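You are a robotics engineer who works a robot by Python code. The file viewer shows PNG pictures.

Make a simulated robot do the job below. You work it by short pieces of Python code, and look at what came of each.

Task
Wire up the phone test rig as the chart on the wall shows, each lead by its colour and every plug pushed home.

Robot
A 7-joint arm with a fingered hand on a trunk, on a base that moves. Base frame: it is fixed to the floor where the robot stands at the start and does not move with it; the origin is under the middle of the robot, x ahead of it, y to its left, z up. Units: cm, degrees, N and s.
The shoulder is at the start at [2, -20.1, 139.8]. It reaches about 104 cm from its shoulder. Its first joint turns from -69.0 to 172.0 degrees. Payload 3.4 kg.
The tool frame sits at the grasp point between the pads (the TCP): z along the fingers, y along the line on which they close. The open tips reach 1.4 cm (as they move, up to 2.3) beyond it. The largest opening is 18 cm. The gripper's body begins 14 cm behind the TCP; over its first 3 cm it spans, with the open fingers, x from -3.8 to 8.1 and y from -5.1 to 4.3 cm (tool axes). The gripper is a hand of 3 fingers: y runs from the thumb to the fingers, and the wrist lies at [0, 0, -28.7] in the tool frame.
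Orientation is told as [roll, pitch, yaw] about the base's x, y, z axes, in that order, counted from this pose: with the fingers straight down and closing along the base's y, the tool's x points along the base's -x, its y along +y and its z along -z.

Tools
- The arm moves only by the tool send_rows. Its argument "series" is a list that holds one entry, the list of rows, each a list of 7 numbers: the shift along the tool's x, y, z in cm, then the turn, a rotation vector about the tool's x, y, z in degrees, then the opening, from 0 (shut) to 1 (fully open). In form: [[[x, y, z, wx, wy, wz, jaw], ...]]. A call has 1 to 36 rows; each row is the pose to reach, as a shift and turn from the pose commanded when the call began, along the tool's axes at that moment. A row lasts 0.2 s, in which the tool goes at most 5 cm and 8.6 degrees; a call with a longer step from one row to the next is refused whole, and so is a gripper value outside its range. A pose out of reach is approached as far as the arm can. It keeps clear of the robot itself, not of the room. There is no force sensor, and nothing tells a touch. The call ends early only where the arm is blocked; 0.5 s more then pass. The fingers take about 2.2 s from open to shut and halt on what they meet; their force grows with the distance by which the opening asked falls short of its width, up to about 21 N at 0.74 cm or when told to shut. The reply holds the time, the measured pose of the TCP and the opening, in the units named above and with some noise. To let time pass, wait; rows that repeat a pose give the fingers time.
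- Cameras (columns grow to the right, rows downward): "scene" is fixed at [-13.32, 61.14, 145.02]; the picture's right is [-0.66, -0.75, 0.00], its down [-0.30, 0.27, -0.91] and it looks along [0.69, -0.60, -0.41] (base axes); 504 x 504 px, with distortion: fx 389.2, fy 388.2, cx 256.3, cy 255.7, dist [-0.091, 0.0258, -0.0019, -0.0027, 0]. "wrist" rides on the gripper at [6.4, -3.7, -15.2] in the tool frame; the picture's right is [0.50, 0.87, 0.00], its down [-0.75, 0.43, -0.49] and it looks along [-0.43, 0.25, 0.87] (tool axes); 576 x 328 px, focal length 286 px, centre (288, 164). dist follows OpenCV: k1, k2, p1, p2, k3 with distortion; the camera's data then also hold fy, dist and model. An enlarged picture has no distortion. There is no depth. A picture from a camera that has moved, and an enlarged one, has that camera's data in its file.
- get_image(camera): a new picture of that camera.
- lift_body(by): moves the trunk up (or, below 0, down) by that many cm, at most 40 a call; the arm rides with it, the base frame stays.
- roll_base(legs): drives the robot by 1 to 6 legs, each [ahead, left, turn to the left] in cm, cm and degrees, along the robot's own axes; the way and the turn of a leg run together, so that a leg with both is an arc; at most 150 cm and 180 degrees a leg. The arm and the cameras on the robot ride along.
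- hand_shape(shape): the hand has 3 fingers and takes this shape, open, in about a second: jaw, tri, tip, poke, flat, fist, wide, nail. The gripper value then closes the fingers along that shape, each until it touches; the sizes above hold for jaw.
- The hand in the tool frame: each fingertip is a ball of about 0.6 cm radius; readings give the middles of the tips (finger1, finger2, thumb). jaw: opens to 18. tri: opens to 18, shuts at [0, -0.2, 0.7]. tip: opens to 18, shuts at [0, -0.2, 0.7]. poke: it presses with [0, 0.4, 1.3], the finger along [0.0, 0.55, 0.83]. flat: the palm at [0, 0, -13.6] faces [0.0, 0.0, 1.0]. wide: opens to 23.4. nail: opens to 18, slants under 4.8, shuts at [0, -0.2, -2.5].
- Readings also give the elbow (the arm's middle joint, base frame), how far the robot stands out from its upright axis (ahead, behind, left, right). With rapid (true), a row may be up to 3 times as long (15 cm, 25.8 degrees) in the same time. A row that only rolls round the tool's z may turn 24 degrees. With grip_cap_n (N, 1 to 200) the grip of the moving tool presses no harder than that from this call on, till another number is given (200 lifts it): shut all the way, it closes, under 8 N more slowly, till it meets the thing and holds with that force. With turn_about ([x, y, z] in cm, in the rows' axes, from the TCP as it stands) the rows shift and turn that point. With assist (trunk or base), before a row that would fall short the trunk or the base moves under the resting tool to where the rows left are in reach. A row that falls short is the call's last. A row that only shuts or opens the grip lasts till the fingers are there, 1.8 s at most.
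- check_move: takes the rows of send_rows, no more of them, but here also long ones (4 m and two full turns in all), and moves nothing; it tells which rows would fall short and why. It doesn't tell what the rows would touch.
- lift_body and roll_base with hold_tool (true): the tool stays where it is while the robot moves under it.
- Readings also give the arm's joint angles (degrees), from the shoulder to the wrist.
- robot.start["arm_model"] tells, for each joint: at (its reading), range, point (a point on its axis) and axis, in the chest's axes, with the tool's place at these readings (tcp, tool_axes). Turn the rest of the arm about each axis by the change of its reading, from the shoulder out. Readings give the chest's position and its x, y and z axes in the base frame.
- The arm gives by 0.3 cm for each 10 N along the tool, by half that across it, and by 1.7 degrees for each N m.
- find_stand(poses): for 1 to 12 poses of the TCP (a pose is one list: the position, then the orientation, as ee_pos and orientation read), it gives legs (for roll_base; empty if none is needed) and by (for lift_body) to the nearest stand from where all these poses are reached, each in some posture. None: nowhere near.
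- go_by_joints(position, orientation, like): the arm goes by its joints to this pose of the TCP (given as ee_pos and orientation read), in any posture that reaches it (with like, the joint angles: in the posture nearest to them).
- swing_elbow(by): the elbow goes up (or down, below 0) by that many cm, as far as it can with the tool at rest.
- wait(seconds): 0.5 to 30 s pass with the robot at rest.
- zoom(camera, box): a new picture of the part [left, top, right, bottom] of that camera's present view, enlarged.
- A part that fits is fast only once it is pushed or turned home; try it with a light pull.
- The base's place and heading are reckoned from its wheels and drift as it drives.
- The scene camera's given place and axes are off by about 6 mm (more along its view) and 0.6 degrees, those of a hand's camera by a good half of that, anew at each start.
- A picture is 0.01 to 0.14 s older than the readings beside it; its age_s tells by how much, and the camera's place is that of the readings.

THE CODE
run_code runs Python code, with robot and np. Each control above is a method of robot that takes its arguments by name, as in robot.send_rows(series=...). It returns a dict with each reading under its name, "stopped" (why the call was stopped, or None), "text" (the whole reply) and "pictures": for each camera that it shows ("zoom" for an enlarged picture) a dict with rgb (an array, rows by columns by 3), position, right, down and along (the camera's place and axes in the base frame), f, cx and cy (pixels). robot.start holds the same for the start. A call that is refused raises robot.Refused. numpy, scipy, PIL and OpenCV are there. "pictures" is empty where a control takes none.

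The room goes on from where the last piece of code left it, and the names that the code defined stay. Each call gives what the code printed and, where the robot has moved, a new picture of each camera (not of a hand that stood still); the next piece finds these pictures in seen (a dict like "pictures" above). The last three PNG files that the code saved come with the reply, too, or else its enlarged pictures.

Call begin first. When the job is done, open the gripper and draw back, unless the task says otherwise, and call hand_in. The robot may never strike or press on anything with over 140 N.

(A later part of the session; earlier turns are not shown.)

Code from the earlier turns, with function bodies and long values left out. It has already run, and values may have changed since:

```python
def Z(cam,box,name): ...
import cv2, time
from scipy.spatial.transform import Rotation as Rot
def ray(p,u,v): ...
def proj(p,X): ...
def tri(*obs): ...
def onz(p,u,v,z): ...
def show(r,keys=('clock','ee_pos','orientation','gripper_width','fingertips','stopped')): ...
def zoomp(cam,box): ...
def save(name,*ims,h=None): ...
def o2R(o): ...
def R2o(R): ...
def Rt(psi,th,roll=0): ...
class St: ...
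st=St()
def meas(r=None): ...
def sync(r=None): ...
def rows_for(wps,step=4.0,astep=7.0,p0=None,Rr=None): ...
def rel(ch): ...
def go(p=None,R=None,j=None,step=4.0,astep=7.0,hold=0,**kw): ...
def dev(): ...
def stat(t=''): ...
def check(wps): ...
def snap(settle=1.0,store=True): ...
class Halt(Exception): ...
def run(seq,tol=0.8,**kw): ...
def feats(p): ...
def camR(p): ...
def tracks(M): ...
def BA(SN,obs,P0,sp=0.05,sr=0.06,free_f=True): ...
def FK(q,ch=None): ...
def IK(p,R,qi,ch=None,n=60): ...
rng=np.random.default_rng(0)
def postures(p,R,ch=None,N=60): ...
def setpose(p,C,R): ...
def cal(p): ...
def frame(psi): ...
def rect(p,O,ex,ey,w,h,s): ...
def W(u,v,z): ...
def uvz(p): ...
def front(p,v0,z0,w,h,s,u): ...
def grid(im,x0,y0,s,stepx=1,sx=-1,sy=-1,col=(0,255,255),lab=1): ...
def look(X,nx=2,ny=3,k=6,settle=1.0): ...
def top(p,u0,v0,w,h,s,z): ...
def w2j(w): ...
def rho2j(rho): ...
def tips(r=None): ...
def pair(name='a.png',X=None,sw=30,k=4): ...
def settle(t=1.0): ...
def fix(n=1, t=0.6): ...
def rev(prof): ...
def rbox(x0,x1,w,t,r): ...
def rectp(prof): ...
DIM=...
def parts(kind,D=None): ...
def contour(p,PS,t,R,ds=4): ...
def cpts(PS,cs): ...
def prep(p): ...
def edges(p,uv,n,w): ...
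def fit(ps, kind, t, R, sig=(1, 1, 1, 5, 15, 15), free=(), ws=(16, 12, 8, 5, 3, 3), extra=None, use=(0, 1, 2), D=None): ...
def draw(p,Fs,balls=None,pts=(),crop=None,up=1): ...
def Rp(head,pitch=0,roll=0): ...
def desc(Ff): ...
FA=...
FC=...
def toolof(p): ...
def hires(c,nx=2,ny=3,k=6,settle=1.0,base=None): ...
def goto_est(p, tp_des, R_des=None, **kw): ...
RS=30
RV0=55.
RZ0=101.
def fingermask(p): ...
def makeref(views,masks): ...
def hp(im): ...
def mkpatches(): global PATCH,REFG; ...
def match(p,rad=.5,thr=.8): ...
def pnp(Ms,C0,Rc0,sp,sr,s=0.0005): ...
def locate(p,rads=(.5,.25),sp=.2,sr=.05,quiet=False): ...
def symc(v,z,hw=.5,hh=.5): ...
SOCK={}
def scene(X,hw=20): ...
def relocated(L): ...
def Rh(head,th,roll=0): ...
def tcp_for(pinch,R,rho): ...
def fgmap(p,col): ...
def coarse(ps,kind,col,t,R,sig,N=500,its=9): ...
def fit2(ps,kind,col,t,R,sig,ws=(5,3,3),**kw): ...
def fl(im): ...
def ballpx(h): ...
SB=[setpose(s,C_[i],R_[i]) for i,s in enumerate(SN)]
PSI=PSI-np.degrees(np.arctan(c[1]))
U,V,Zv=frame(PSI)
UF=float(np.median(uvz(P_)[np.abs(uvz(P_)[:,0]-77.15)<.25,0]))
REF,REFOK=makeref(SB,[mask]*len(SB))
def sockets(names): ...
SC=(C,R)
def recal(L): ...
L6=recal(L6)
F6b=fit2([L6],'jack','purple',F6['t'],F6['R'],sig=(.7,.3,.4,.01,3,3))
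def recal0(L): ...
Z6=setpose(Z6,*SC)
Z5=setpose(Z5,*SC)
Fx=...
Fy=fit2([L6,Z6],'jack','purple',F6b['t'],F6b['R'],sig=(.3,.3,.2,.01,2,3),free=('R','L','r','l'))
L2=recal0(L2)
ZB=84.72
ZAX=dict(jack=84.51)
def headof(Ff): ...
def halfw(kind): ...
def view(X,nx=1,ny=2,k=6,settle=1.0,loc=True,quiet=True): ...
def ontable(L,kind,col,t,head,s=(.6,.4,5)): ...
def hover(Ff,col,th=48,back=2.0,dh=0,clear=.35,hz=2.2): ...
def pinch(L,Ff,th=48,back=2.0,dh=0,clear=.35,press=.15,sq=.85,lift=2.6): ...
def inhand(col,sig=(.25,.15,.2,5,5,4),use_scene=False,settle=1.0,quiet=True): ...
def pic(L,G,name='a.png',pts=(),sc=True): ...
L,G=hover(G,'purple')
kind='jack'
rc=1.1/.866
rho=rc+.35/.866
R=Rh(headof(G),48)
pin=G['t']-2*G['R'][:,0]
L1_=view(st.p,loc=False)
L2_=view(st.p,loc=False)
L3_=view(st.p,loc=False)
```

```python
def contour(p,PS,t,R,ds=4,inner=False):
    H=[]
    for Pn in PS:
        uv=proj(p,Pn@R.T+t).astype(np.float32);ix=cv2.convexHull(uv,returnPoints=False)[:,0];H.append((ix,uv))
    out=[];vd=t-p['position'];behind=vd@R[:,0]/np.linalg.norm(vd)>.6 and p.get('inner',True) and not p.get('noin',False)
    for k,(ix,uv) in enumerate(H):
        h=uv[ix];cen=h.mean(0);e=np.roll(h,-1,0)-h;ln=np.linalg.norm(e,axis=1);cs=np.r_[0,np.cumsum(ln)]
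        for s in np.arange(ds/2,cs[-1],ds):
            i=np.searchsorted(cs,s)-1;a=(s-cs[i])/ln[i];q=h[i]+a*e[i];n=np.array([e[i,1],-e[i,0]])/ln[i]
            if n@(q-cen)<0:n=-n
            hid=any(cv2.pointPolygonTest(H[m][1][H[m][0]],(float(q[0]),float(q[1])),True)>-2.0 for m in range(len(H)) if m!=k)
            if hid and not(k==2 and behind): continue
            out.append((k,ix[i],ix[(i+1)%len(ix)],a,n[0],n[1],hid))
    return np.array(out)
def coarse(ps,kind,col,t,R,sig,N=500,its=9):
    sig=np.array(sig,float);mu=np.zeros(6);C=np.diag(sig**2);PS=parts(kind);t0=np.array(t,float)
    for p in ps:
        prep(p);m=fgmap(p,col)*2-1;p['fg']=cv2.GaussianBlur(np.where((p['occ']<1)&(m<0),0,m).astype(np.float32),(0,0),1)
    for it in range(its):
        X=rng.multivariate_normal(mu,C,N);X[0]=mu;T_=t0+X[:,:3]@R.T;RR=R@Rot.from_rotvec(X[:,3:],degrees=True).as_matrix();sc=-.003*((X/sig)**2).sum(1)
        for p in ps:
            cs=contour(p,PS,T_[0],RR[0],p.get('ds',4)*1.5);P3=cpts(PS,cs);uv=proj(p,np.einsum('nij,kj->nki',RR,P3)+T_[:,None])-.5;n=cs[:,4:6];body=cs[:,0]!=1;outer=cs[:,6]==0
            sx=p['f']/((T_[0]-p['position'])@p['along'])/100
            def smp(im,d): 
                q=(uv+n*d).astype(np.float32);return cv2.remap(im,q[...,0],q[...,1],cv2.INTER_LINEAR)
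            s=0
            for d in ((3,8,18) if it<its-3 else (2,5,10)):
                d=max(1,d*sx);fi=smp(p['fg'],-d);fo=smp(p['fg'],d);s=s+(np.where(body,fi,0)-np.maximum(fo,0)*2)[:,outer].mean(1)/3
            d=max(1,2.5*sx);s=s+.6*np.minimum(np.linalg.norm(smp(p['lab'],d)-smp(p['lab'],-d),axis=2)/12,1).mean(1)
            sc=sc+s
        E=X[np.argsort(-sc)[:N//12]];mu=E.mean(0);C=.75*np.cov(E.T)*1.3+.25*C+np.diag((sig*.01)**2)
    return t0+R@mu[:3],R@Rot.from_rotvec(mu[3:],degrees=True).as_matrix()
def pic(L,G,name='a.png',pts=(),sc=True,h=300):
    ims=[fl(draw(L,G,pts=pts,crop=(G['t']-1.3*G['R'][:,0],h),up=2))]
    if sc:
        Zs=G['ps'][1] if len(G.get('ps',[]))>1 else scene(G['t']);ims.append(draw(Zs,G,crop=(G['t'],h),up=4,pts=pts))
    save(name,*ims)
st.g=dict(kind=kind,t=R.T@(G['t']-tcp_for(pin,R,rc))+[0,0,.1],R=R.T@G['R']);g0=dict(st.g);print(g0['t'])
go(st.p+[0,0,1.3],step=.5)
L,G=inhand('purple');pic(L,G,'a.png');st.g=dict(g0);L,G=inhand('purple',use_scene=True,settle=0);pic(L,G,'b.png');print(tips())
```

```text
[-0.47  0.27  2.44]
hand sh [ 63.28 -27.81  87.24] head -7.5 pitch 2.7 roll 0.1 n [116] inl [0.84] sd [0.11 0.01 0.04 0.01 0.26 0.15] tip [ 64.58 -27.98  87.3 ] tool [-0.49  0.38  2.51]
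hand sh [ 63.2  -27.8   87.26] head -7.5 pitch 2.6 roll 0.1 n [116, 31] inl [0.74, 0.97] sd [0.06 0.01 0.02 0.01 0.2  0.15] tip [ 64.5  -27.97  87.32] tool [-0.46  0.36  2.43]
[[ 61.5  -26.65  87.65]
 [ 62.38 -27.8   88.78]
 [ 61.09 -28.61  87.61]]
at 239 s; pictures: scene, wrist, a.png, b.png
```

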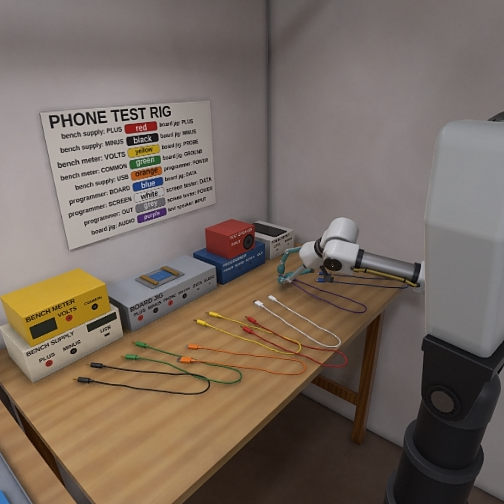

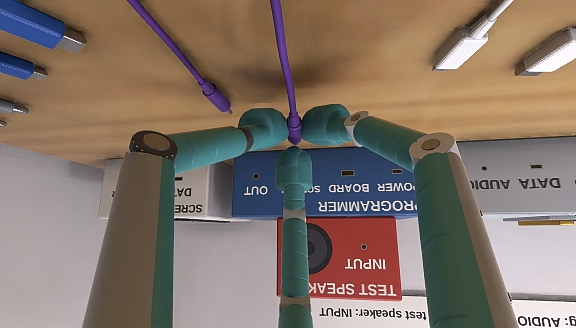

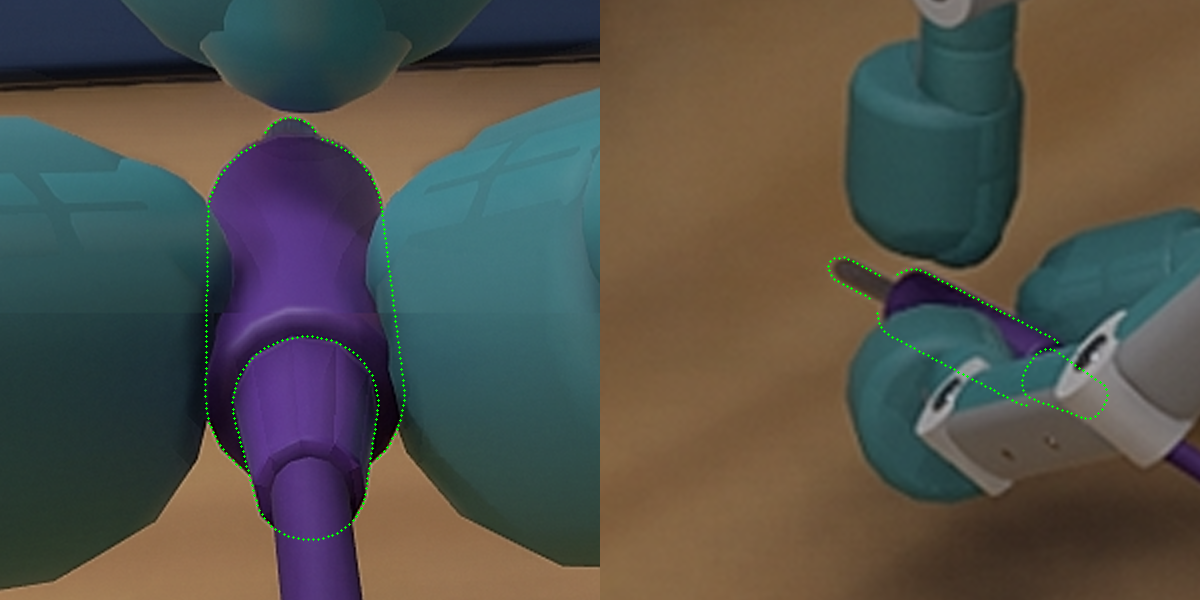

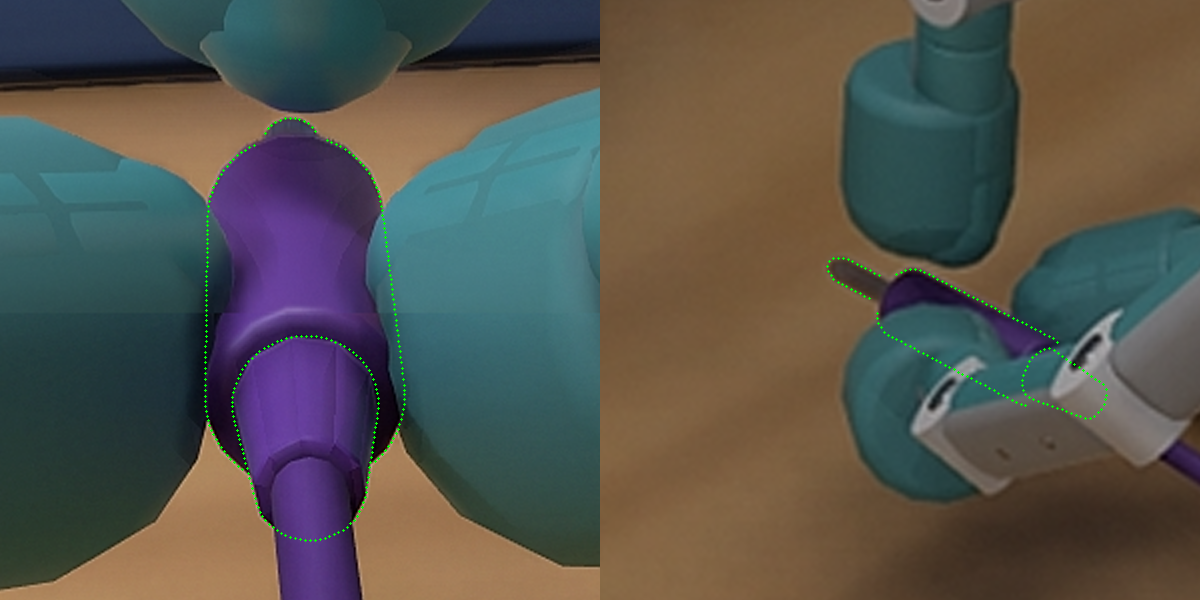

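```python
def inhand(col,sig=(.25,.15,.2,5,5,4),use_scene=False,settle=1.0,quiet=True,upd=True,pr=True):
    g=st.g;kind=g['kind'];L=view(st.p+st.R@g['t']-1.4*st.R@g['R'][:,0],1,1,settle=settle,quiet=quiet);tp,tR=toolof(L)
    sig=list(sig)
    if 'R' in DIM[kind]: sig[3]=.01
    ps=[L]+([scene(tp)] if use_scene else [])
    if use_scene: ps[1]['inner']=False
    G=fit2(ps,kind,col,tp+tR@g['t'],tR@g['R'],sig=sig);gn=dict(kind=kind,t=tR.T@(G['t']-tp),R=tR.T@G['R'])
    if upd: st.g=gn
    G['g']=gn;G['tip']=G['t']+G['R'][:,0]*DIM[kind]['l'];G['ps']=ps
    if pr: print('hand',desc(G),'tip',uvz(G['tip']),'tool',gn['t'])
    return L,G
def pose_for(tip,Rpl=None):
    g=st.g;Rpl=Rp(0) if Rpl is None else Rpl;tR=Rpl@g['R'].T
    return np.array(tip)-Rpl[:,0]*DIM[g['kind']]['l']-tR@g['t'],tR
def carry(*tipsl,step=2.5,Rpl=None):
    wps=[(*pose_for(t,Rpl),st.j) for t in tipsl];return run(rows_for(wps,step,5))
def align(sock,col,gap=.4,n=3,tol=.03,use_scene=False,Rpl=None):
    S=SOCK[sock]
    for i in range(n):
        L,G=inhand(col,sig=(.12,.1,.1,2,2,2),use_scene=use_scene,quiet=i>0);e=uvz(G['tip']-(S-gap*U))
        ea=np.degrees(np.linalg.norm(Rot.from_matrix(G['R']@(Rp(0) if Rpl is None else Rpl).T).as_rotvec()))
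        if max(abs(e[1]),abs(e[2]))<tol and abs(e[0])<.25 and ea<1.2: break
        if i==n-1: print('not within tol');break
        tp,tR=pose_for(S-gap*U,Rpl);goto_est(L,tp,tR,step=1,hold=1)
    print('err',e,round(ea,1));return L,G
S=SOCK['jAUDIO']
carry(W(72,-25,88.2),W(74,-17,88),S-2.5*U,S-1.2*U);stat()
L,G=align('jAUDIO','purple',use_scene=True);pic(L,G,pts=[S,G['tip']])
```

```text
t 241.6 pos [73.1, 0.92, 88.53] dev [-0.17  0.06  0.03] [-0.14  0.08  0.03] w 1.08 elb [20.15, -16.16, 103.04] q [27.1, 13.3, -38.6, 86.0, 2.0, -61.0, -25.2]
loc n 146 inl 119 med px 0.09 shift [ 0.08  0.02 -0.01] rot [ 0.02 -0.06  0.06]
hand sh [74.71 -9.85 87.27] head 0.4 pitch -0.8 roll -0.1 n [19, 10] inl [0.68, 0.6] sd [0.1  0.02 0.02 0.05 0.27 0.41] tip [76.02 -9.84 87.25] tool [-0.53  0.37  2.43]
hand sh [75.51 -9.78 87.11] head -0.6 pitch 1.0 roll -0.1 n [13, 4] inl [0.77, 0.5] sd [0.11 0.02 0.02 0.05 0.31 0.49] tip [76.82 -9.79 87.13] tool [-0.51  0.35  2.44]
hand sh [75.54 -9.89 87.26] head 0.1 pitch -0.5 roll 0.1 n [8, 12] inl [0.75, 0.83] sd [0.08 0.03 0.02 0.06 0.45 0.76] tip [76.85 -9.88 87.25] tool [-0.51  0.37  2.45]
not within tol
err [-0.   -0.03  0.06] 0.5
at 246 s; pictures: scene, wrist, a.png
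```

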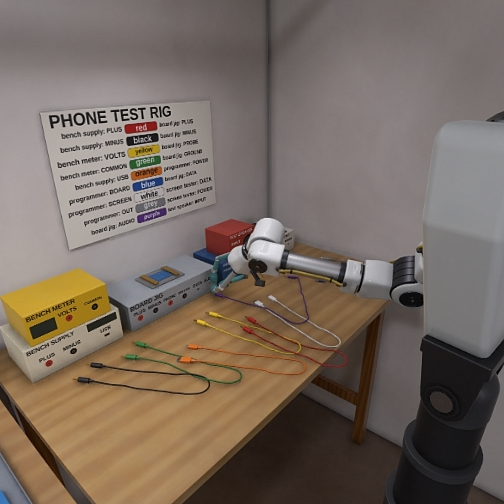

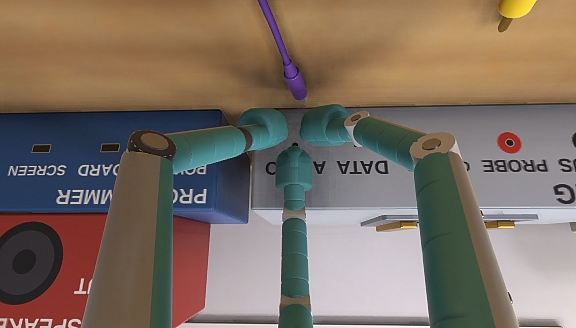

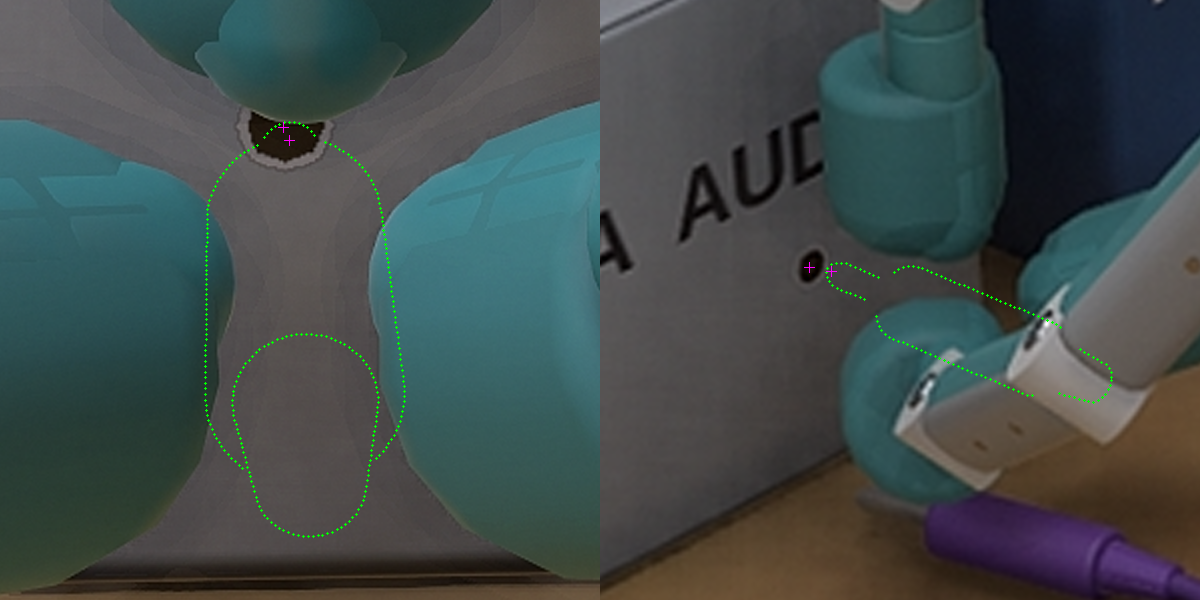

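```python
go(st.p+W(-4,0,2),j=rho2j(1.7),step=2)
R=Rh(0,48);pin=W(69.5,-3.5,ZB)
go(tcp_for(pin,R,1.7)+[0,0,2],R,step=2)
for dz in (.5,.2,0,-.15,-.3,-.5,-.7):
    go(tcp_for(pin,R,1.7)+[0,0,dz],step=.5);b=snap(.7,False);q=locate(cal(b),quiet=True,sr=.04);tp,tR=toolof(q)
    ft=np.array(st.r['fingertips']);print(dz,'tool-cmd',uvz(tp-st.p),Rot.from_matrix(tR@st.R.T).as_rotvec(degrees=True),'read',uvz(dev()[0]),'tips z',(ft@tR.T+tp)[:,2],ft[[0,2]].ravel())
    if dz==-.5: La=hires([288,130],1,1,4,base=b)
go(st.p+[0,0,4],step=1)
go(W(58,-15,90),Rh(-10,30),j=.45,step=2.5)
LW1=view(W(59.5,-16,84.5),2,2)
go(W(58,-20,90),Rh(25,35),step=2.5)
LW2=view(W(59.5,-16,84.5),2,2);Z7=scene(W(60,-16,84.5));Z7['inner']=False
FA=fit2([LW1,LW2,Z7],'A','white',W(61.3,-13.9,84.5),Rp(-11),sig=(.4,.4,.2,.1,.5,5),free=('w','t','L','pw','pt','l','c','d'));print(desc(FA),{k:round(float(v),3) for k,v in FA['D'].items()})
FC=fit2([LW1,LW2,Z7],'C','white',W(60.3,-18.95,84.4),Rp(-11),sig=(.4,.4,.2,.1,.5,5),free=('w','t','L','pw','pt','l','c','d'));print(desc(FC),{k:round(float(v),3) for k,v in FC['D'].items()})
save('a.png',fl(La),draw(Z7,[FA,FC],crop=(W(60,-16,84.5),300),up=3))
save('b.png',*[fl(draw(L_,F_,crop=(F_['t']-1.3*U,220))) for L_ in (LW1,LW2) for F_ in (FA,FC)])
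```

```text
0.5 tool-cmd [-0.17  0.08 -0.  ] [-0.05  0.03  0.05] read [-0.24  0.1   0.07] tips z [85.22 87.13 85.26] [ 1.52  0.87  0.68 -0.03 -1.64  0.72]
0.2 tool-cmd [-0.15  0.07  0.2 ] [0.08 0.01 0.06] read [-0.22  0.09  0.29] tips z [85.23 87.03 85.15] [ 1.34  0.9   0.7  -0.03 -1.64  0.72]
0 tool-cmd [-0.09  0.07  0.41] [0.24 0.02 0.07] read [-0.14 -0.01  0.5 ] tips z [85.29 87.04 85.16] [ 1.38  0.89  0.58 -0.03 -1.64  0.72]
-0.15 tool-cmd [-0.01  0.19  0.55] [ 0.42 -0.12  0.05] read [-0.01  0.11  0.59] tips z [85.19 87.04 85.15] [ 1.43  0.9   0.69 -0.03 -1.64  0.72]
-0.3 tool-cmd [0.01 0.18 0.68] [ 0.56 -0.1   0.03] read [-0.02  0.16  0.68] tips z [85.06 87.02 85.13] [ 1.47  0.74  0.73 -0.03 -1.64  0.72]
-0.5 tool-cmd [0.05 0.14 0.84] [ 0.69 -0.11  0.04] read [0.07 0.15 0.78] tips z [85.1  86.98 85.08] [ 1.36  0.74  0.72 -0.03 -1.64  0.72]
-0.7 tool-cmd [0.06 0.13 0.99] [ 0.84 -0.14  0.03] read [ 0.07 -0.02  0.9 ] tips z [85.12 86.93 85.03] [ 1.42  0.88  0.65 -0.03 -1.64  0.72]
sh [ 61.35 -13.8   84.46] head -11.1 pitch -0.2 roll 0.0 n [188, 109, 65] inl [0.82, 0.9, 0.85] sd [0.02 0.   0.01 0.1  0.28 0.16] {'w': 1.584, 't': 0.841, 'L': 2.556, 'pw': 1.203, 'pt': 0.443, 'l': 0.953, 'c': 0.202, 'd': 0.138}
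sh [ 60.36 -18.91  84.4 ] head -11.3 pitch -0.1 roll 0.0 n [184, 200, 66] inl [0.86, 0.8, 0.98] sd [0.02 0.   0.01 0.1  0.22 0.12] {'w': 1.284, 't': 0.728, 'L': 2.529, 'pw': 0.83, 'pt': 0.248, 'l': 0.666, 'c': 0.187, 'd': 0.062}
at 267 s; pictures: scene, wrist, a.png, b.png
```

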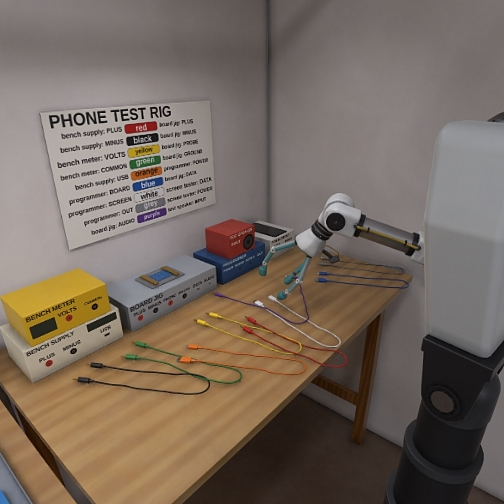

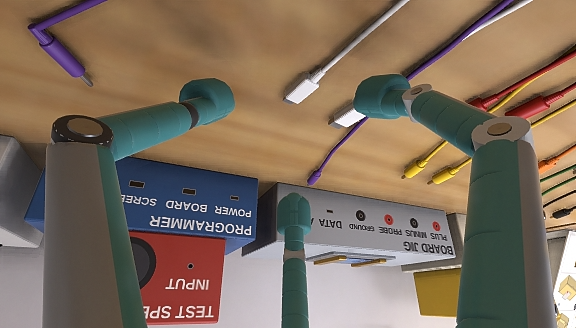

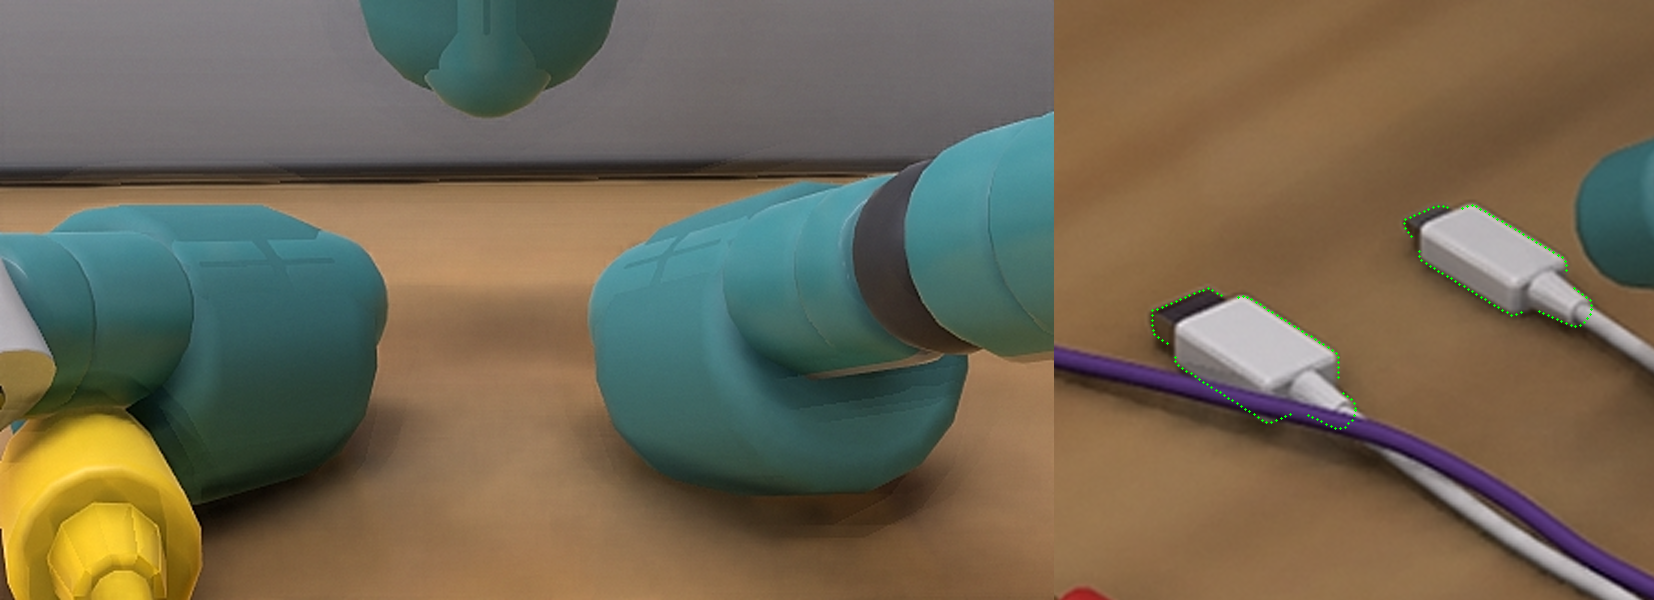

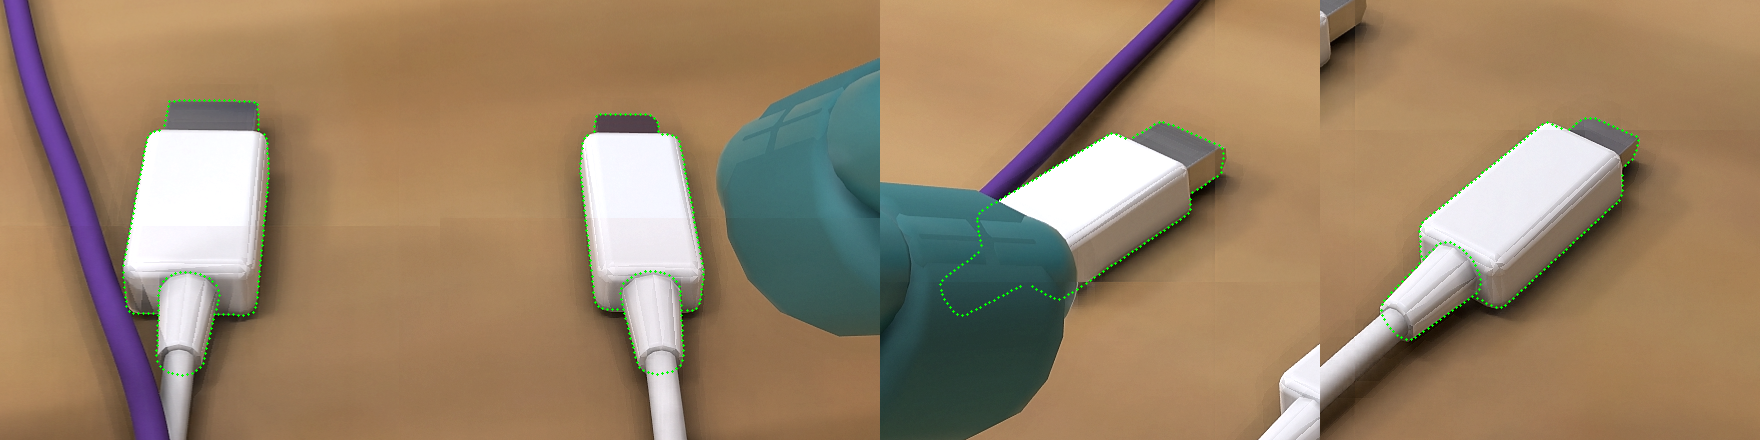

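```python
ZT=84.03
DIM['A']=dict(w=1.585,t=.84,L=2.556,pw=1.2,pt=.445,l=.955,c=.2,d=.11,s0=.36,s1=.26,sl=1.0)
DIM['C']=dict(w=1.285,t=.73,L=2.53,pw=.83,pt=.25,l=.666,c=.17,d=.06,s0=.36,s1=.26,sl=1.0)
ZAX.update(A=84.46,C=84.40)
def rhos(r=None):
    ft=np.array((r or st.r)['fingertips']);return np.linalg.norm(ft[:,:2],axis=1)
go(W(68,-10,92),Rh(0,48),j=rho2j(1.7),step=2.5)
L=view(W(74,-10,84.5),1,2,4);G=ontable(L,'jack','purple',W(75.3,-10,84.5),0,s=(.8,.8,10));print(desc(G))
L,G=hover(G,'purple');pic(L,G,'b.png')
kind='jack';rho=1.6;R=Rh(headof(G),48);pin=G['t']-2*G['R'][:,0];pin[2]=ZB
goto_est(L,tcp_for(pin,R,rho)+[0,0,1.0],R,step=1);go(st.p-[0,0,1.1],step=.4,hold=2);settle(.5);print(tips().round(2).tolist(),rhos(),dev()[0])
La=view(st.p,1,1,settle=0)
go(st.p+tcp_for(pin,R,1.05)-tcp_for(pin,R,rho),j=w2j(.5),hold=0,grip_cap_n=10);print(tips().round(2).tolist(),rhos(),st.r['gripper_width'],dev()[0])
for i in range(4):
    settle(.5);print(tips().round(2).tolist(),rhos(),st.r['gripper_width'],dev()[0])
Lb=view(st.p,1,1,settle=0)
save('a.png',fl(La),fl(Lb))
```

```text
sh [74.56 -9.45 84.51] head 11.5 pitch 0.1 roll -0.0 n [95] inl [0.99] sd [0.05 0.01 0.02 0.03 0.33 0.27]
hover sh [74.57 -9.44 84.5 ] head 11.6 pitch 0.2 roll -0.0 n [172] inl [0.86] sd [0.04 0.   0.02 0.01 0.2  0.11]
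[[72.31, -8.43, 84.71], [74.23, -9.49, 86.67], [72.8, -11.35, 84.75]] [1.69 1.74 1.73] [-0.24 -0.02  0.14]
[[72.63, -9.05, 84.89], [73.19, -9.82, 85.59], [72.81, -10.77, 84.87]] [0.93 0.42 0.99] 0.93 [-0.08 -0.03  0.09]
[[72.64, -9.06, 84.94], [73.0, -9.94, 85.56], [72.9, -10.74, 84.92]] [0.93 0.24 0.94] 0.92 [-0.07 -0.04  0.14]
[[72.51, -9.12, 85.11], [72.77, -9.87, 85.62], [72.72, -10.51, 85.04]] [0.79 0.15 0.8 ] 0.79 [-0.2   0.03  0.21]
[[72.55, -9.02, 85.2], [72.87, -9.9, 85.69], [72.71, -10.54, 85.01]] [0.86 0.3  0.8 ] 0.8 [-0.2   0.    0.18]
[[72.54, -9.02, 85.19], [72.86, -9.91, 85.68], [72.7, -10.54, 85.0]] [0.86 0.3  0.8 ] 0.79 [-0.21 -0.01  0.17]
at 279 s; pictures: scene, wrist, b.png, a.png
```

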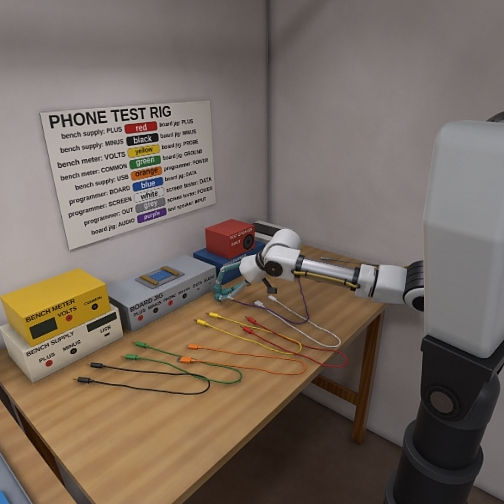

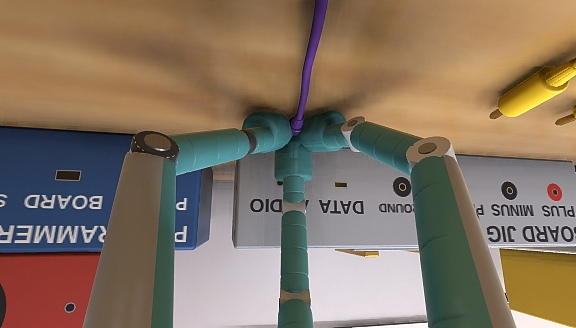

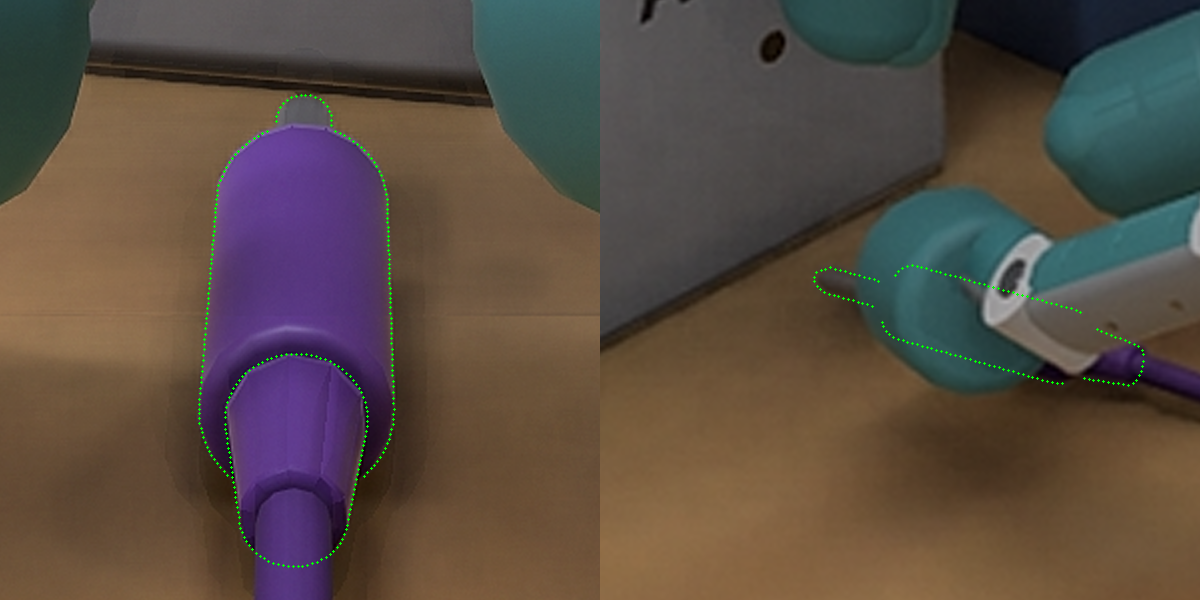

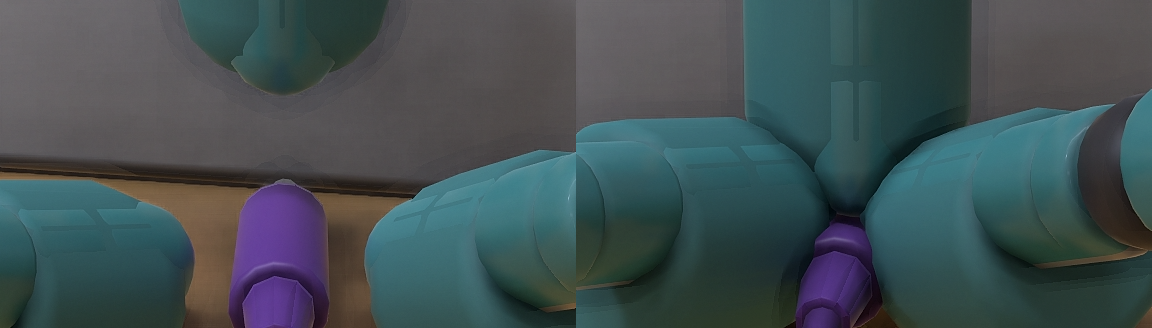

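```python
go(j=rho2j(1.7),hold=1,grip_cap_n=200);go(st.p+W(-4,0,5),step=1.5)
def Rh(head,th,roll=0): return Rt(PSI+head,th,roll)
EC=np.array([0,-1.,0]);TH=57
go(W(70,-10,92),Rh(8,TH));stat()
L=view(W(73.5,-9.6,84.5),1,2,4);G=ontable(L,'jack','purple',W(74.5,-9.6,84.5),8,s=(.6,.6,10));print(desc(G))
L,G=hover(G,'purple',th=TH)
def pinch(L,Ff,th=57,back=2.0,dh=0,clear=.3,press=.12,w=.3,lift=2.6,rf=None):
    kind=Ff['kind'];rc=(halfw(kind)+.6)/.866;rho=rc+clear/.866;R=Rh(headof(Ff)+dh,th);rf=rf or rc-.2
    pin=Ff['t']-back*Ff['R'][:,0];pin[2]=ZB
    goto_est(L,tcp_for(pin,R,rho)+[0,0,1.0],R,step=1);go(st.p-[0,0,1.0],step=.4,hold=2)
    print(' down',tips().round(2).tolist())
    go(st.p+tcp_for(pin,R,rf)-tcp_for(pin,R,rho)-[0,0,press],hold=1)
    go(j=w2j(w),hold=3)
    print(' shut',tips().round(2).tolist(),rhos(),st.r['gripper_width'],'dev',dev()[0])
    if lift: go(st.p+[0,0,lift],step=.5);print(' up',rhos(),st.r['gripper_width'])
    st.g=dict(kind=kind,t=R.T@(Ff['t']-tcp_for(pin,R,rf)),R=R.T@Ff['R'])
pinch(L,G)
def inhand(col,sig=(.25,.15,.2,5,5,4),use_scene=True,settle=1.0,quiet=True,upd=True,pr=True):
    g=st.g;kind=g['kind'];L=view(st.p+st.R@g['t']-1.1*st.R@g['R'][:,0],1,2,settle=settle,quiet=quiet);tp,tR=toolof(L);L['inner']=False
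    sig=list(sig)
    if 'R' in DIM[kind]: sig[3]=.01
    ps=[L]+([scene(tp)] if use_scene else [])
    if use_scene: ps[1]['inner']=False
    G=fit2(ps,kind,col,tp+tR@g['t'],tR@g['R'],sig=sig);gn=dict(kind=kind,t=tR.T@(G['t']-tp),R=tR.T@G['R'])
    if upd: st.g=gn
    G['g']=gn;G['tip']=G['t']+G['R'][:,0]*DIM[kind]['l'];G['ps']=ps
    mid=np.array(st.r['fingertips'])[:2].mean(0);G['pin']=gn['R'].T@(mid-gn['t'])
    if pr: print('hand',desc(G),'tip',uvz(G['tip']),'pinch in plug',G['pin'])
    return L,G
def pic(L,G,name='a.png',pts=(),sc=True,h=270):
    ims=[draw(L,G,pts=pts,crop=(G['t']-1.1*G['R'][:,0],h))]
    if sc:
        Zs=G['ps'][1] if len(G.get('ps',[]))>1 else scene(G['t']);ims.append(draw(Zs,G,crop=(G['t'],h),up=3,pts=pts))
    save(name,*ims)
L,G=inhand('purple');pic(L,G)
```

```text
t 285.9 pos [70.46, 0.37, 91.99] dev [-0.25  0.03 -0.01] [-0.25  0.14 -0.1 ] w 2.42 elb [21.9, -31.47, 112.19] q [40.3, 39.8, -73.5, 96.2, -2.8, -41.3, -110.7]
sh [74.52 -9.52 84.51] head 6.6 pitch 0.0 roll 0.0 n [35] inl [0.89] sd [0.04 0.08 0.02 0.01 0.5  1.61]
hover sh [74.51 -9.51 84.51] head 6.8 pitch 0.0 roll -0.0 n [165] inl [0.89] sd [0.02 0.01 0.02 0.01 0.25 0.14]
 down [[72.64, -11.29, 84.75], [72.32, -8.37, 84.66], [73.93, -9.59, 86.93]]
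 shut [[72.71, -10.43, 85.14], [72.57, -9.05, 85.16], [72.45, -9.78, 85.44]] [0.66 0.72 0.15] 0.14 dev [-0.3   0.01  0.15]
 up [0.56 0.63 0.15] 0.13
hand sh [74.67 -9.77 86.86] head 14.2 pitch 3.4 roll -0.2 n [14, 0] inl [0.57, 0] sd [0.16 0.05 0.12 0.08 2.26 0.79] tip [75.94 -9.45 86.94] pinch in plug [-1.86  0.53  0.74]
at 298 s; pictures: scene, wrist, a.png
```

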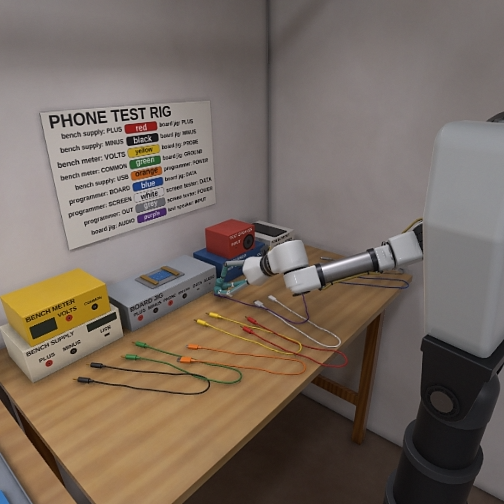

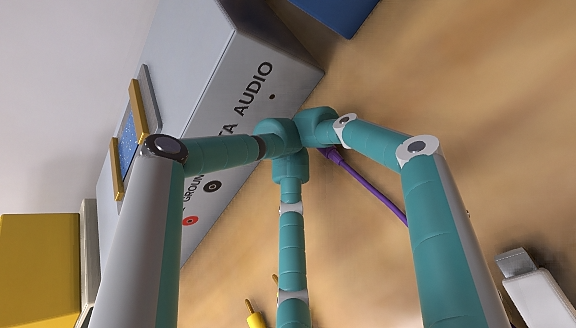

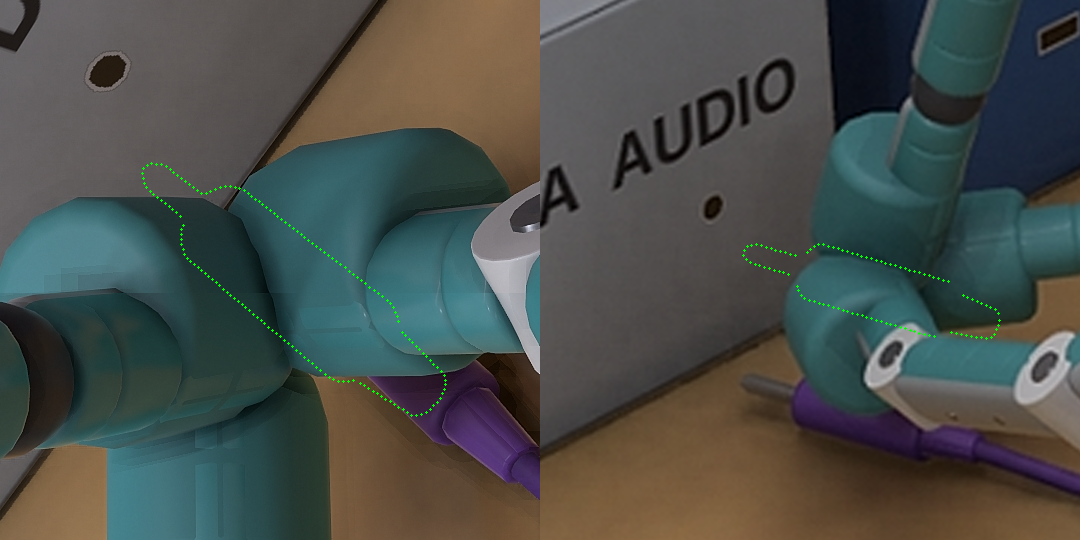

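```python
go(j=w2j(2.0),hold=1);go(st.p+W(-3,0,3),step=1.5)
for w in (1.3,.9,.65,.5,.3,.1):
    go(j=w2j(2.0),hold=1);go(j=w2j(w),hold=0);a=rhos();settle(1);print(w,a,rhos(),st.r['fingertips'],st.r['gripper_width'])
go(j=w2j(2.0),hold=1)
print(st.r['text'])
```

```text
1.3 [1.29 1.26 1.28] [1.29 1.26 1.28] [[1.1, 0.67, 0.73], [-1.11, 0.6, 0.76], [0.02, -1.28, 0.66]] 1.27
0.9 [0.68 0.75 0.94] [1.   0.93 0.92] [[0.84, 0.55, 0.75], [-0.79, 0.5, 0.71], [0.04, -0.92, 0.67]] 0.88
0.65 [0.94 0.89 0.87] [0.94 0.89 0.87] [[0.8, 0.5, 0.66], [-0.79, 0.42, 0.73], [0.03, -0.87, 0.76]] 0.67
0.5 [0.71 0.67 0.84] [0.81 0.8  0.84] [[0.7, 0.41, 0.69], [-0.72, 0.36, 0.7], [0.06, -0.84, 0.68]] 0.4
0.3 [0.45 0.48 0.31] [0.45 0.51 0.3 ] [[0.37, 0.25, 0.7], [-0.34, 0.38, 0.72], [0.01, -0.3, 0.65]] 0.0
0.1 [0.51 0.48 0.18] [0.69 0.48 0.18] [[0.48, 0.49, 0.69], [-0.28, 0.39, 0.79], [0.06, -0.17, 0.56]] 0.0
clock: 320.1
ee_pos: [69.74, 0.32, 91.05]
orientation: [-56.8, 0.1, 105.2]
gripper_width: 2.02
shape: jaw
fingertips: [[1.43, 0.84, 0.78], [-1.43, 0.85, 0.74], [-0.02, -1.66, 0.78]]
joint angles: [38.4, 39.2, -72.5, 96.4, -5.0, -42.3, -109.5]
elbow: [21.03, -31.14, 111.4]
joints allow a turn about the tool's z of: [360.0, -130.0]
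trunk travel left (down, up): [-46.3, 7.9]
robot x, y, heading: [-1.57, 11.07, 0.1]
stands out: [73.6, 27.8, 26.9, 50.6]
chest position: [-0.97, 10.46, 135.96]
chest axes: [[1.0, 0.0006, -0.0058], [-0.0005, 1.0, 0.004], [0.0058, -0.004, 1.0]]
at 320 s; pictures: scene, wrist
```

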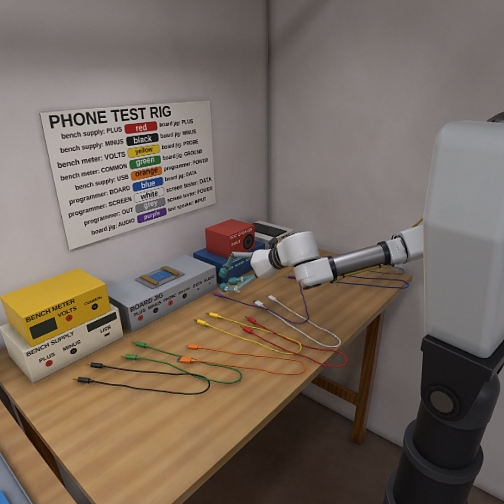

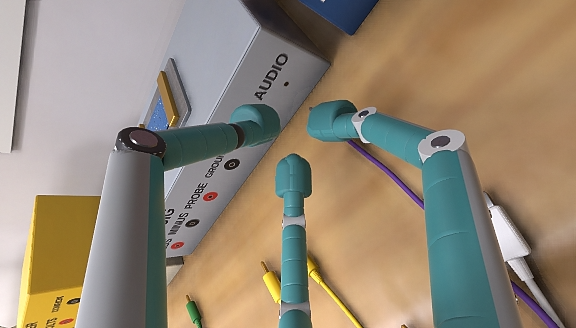

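```python
L=view(W(73.5,-9.6,84.5),1,2,4);G=ontable(L,'jack','purple',W(74.5,-9.6,84.5),8,s=(.6,.6,10));print(desc(G))
L,G=hover(G,'purple',th=TH)
def pinch(L,Ff,th=57,back=2.0,dh=0,clear=.3,press=.35,w=.6,lift=2.6,cap=7.5):
    kind=Ff['kind'];rc=(halfw(kind)+.6)/.866;rho=rc+clear/.866;R=Rh(headof(Ff)+dh,th);rf=rc-.12
    pin=Ff['t']-back*Ff['R'][:,0];pin[2]=ZB
    goto_est(L,tcp_for(pin,R,rho)+[0,0,1.0],R,step=1);go(st.p-[0,0,1.0],step=.4,hold=2)
    print(' down',tips().round(2).tolist())
    p1=st.p+tcp_for(pin,R,rf)-tcp_for(pin,R,rho);w0=2*rho-1.2;n=max(1,int((w0-w)/.32));seq=[]
    for i in range(1,n+1): seq+=[(st.p+(p1-st.p)*min(1,i/(n-.9)),st.R,w2j(w0+(w-w0)*i/n))]*2
    run(seq+[seq[-1]]*2,grip_cap_n=cap)
    print(' shut',tips().round(2).tolist(),rhos(),st.r['gripper_width'],'dev',dev()[0])
    go(st.p-[0,0,press],step=.1,hold=3)
    print(' seat',tips().round(2).tolist(),rhos(),st.r['gripper_width'],'dev',dev()[0])
    if lift: go(st.p+[0,0,lift+press],step=.4);print(' up',rhos(),st.r['gripper_width'])
    st.g=dict(kind=kind,t=R.T@(Ff['t']-tcp_for(pin,R,rf)),R=R.T@Ff['R'])
pinch(L,G)
L,G=inhand('purple');pic(L,G)
```

```text
sh [74.49 -9.62 84.51] head 7.9 pitch -0.0 roll -0.0 n [1] inl [1.0] sd [0.51 0.36 0.02 0.02 0.5  9.54]
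hover sh [74.6  -9.36 84.51] head 11.1 pitch 0.1 roll -0.0 n [167] inl [0.96] sd [0.02 0.01 0.02 0.01 0.25 0.13]
 down [[72.87, -11.3, 84.71], [72.41, -8.5, 84.77], [74.1, -9.66, 86.91]]
 shut [[72.82, -10.61, 85.03], [72.52, -8.8, 84.85], [73.41, -9.52, 86.2]] [0.99 1.06 1.01] 0.67 dev [-0.25  0.06  0.13]
 seat [[72.91, -10.49, 84.67], [72.54, -8.79, 84.69], [73.31, -9.51, 85.81]] [0.97 0.97 0.85] 0.54 dev [-0.28  0.11  0.23]
 up [0.94 0.99 0.85] 0.59
hand sh [74.67 -9.25 87.14] head 13.6 pitch 0.0 roll -0.2 n [60, 16] inl [0.75, 1.0] sd [0.04 0.01 0.03 0.02 0.9  0.4 ] tip [75.94 -8.94 87.14] pinch in plug [-1.85  0.02  0.37]
at 335 s; pictures: scene, wrist, a.png
```

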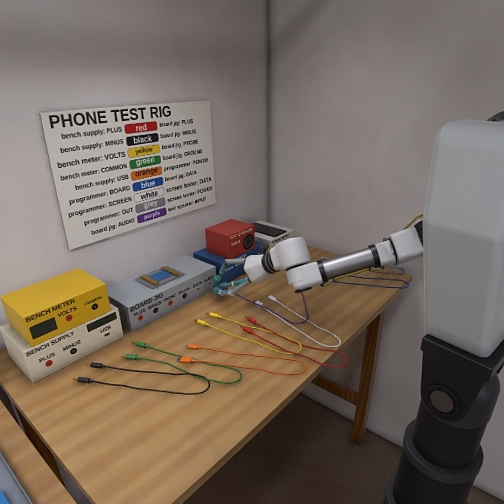

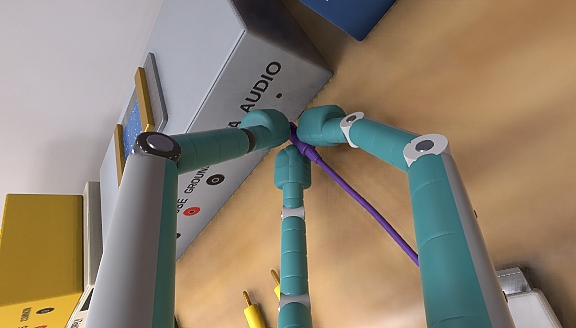

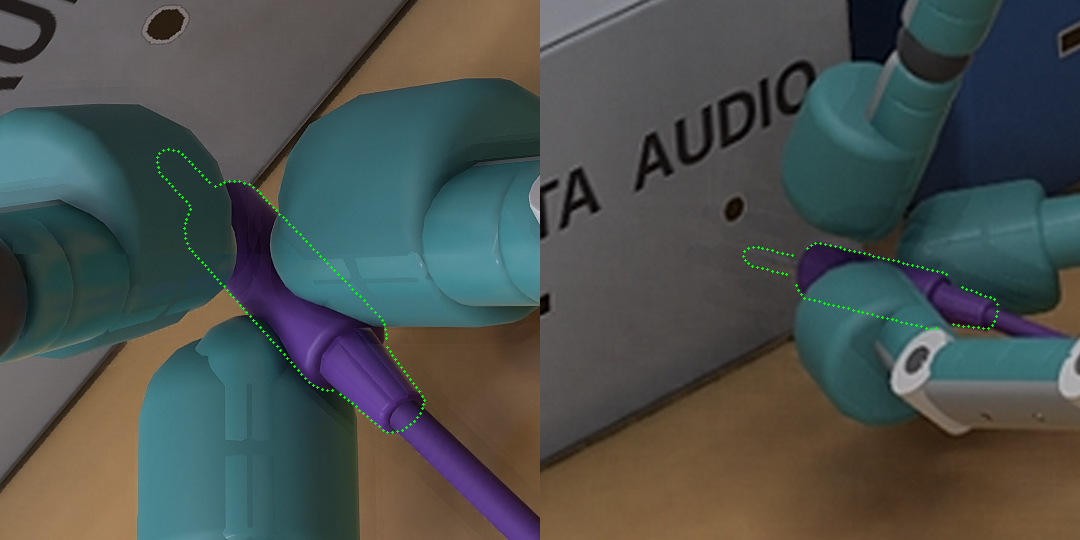

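```python
def align(sock,col,gap=.4,n=4,tol=.035,use_scene=True,Rpl=None,gain=1.0):
    S=SOCK[sock];RT=Rp(0) if Rpl is None else Rpl
    for i in range(n):
        L,G=inhand(col,sig=(.12,.1,.1,2,2,2),use_scene=use_scene,quiet=True);e=uvz(G['tip']-(S-gap*U))
        if G['n'][0]<25: print('PLUG NOT SEEN');break
        ea=np.degrees(np.linalg.norm(Rot.from_matrix(G['R']@RT.T).as_rotvec()))
        if max(abs(e[1]),abs(e[2]))<tol and abs(e[0])<.25 and ea<2: break
        if i==n-1: print('not within tol');break
        if ea>1.8: tp,tR=pose_for(S-gap*U,Rpl);goto_est(L,tp,tR,step=1,hold=1)
        else: go(st.p-gain*W(*e),step=1,hold=1)
    print('err',e,round(ea,1));return L,G
S=SOCK['jAUDIO']
carry(S-1.0*U,step=1)
L,G=align('jAUDIO','purple');pic(L,G,pts=[S,G['tip']])
```

```text
hand sh [74.68 -9.87 87.14] head -1.3 pitch 0.5 roll 0.1 n [56, 14] inl [0.84, 1.0] sd [0.03 0.01 0.03 0.01 0.64 0.3 ] tip [75.99 -9.9  87.15] pinch in plug [-1.9  -0.03  0.44]
hand sh [75.61 -9.84 87.24] head -1.2 pitch 0.9 roll 0.1 n [3, 3] inl [0.67, 1.0] sd [0.08 0.04 0.08 0.14 1.56 0.78] tip [76.92 -9.87 87.26] pinch in plug [-2.    0.07  0.61]
PLUG NOT SEEN
err [ 0.07 -0.02  0.07] 1.4
at 339 s; pictures: scene, wrist, a.png
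```

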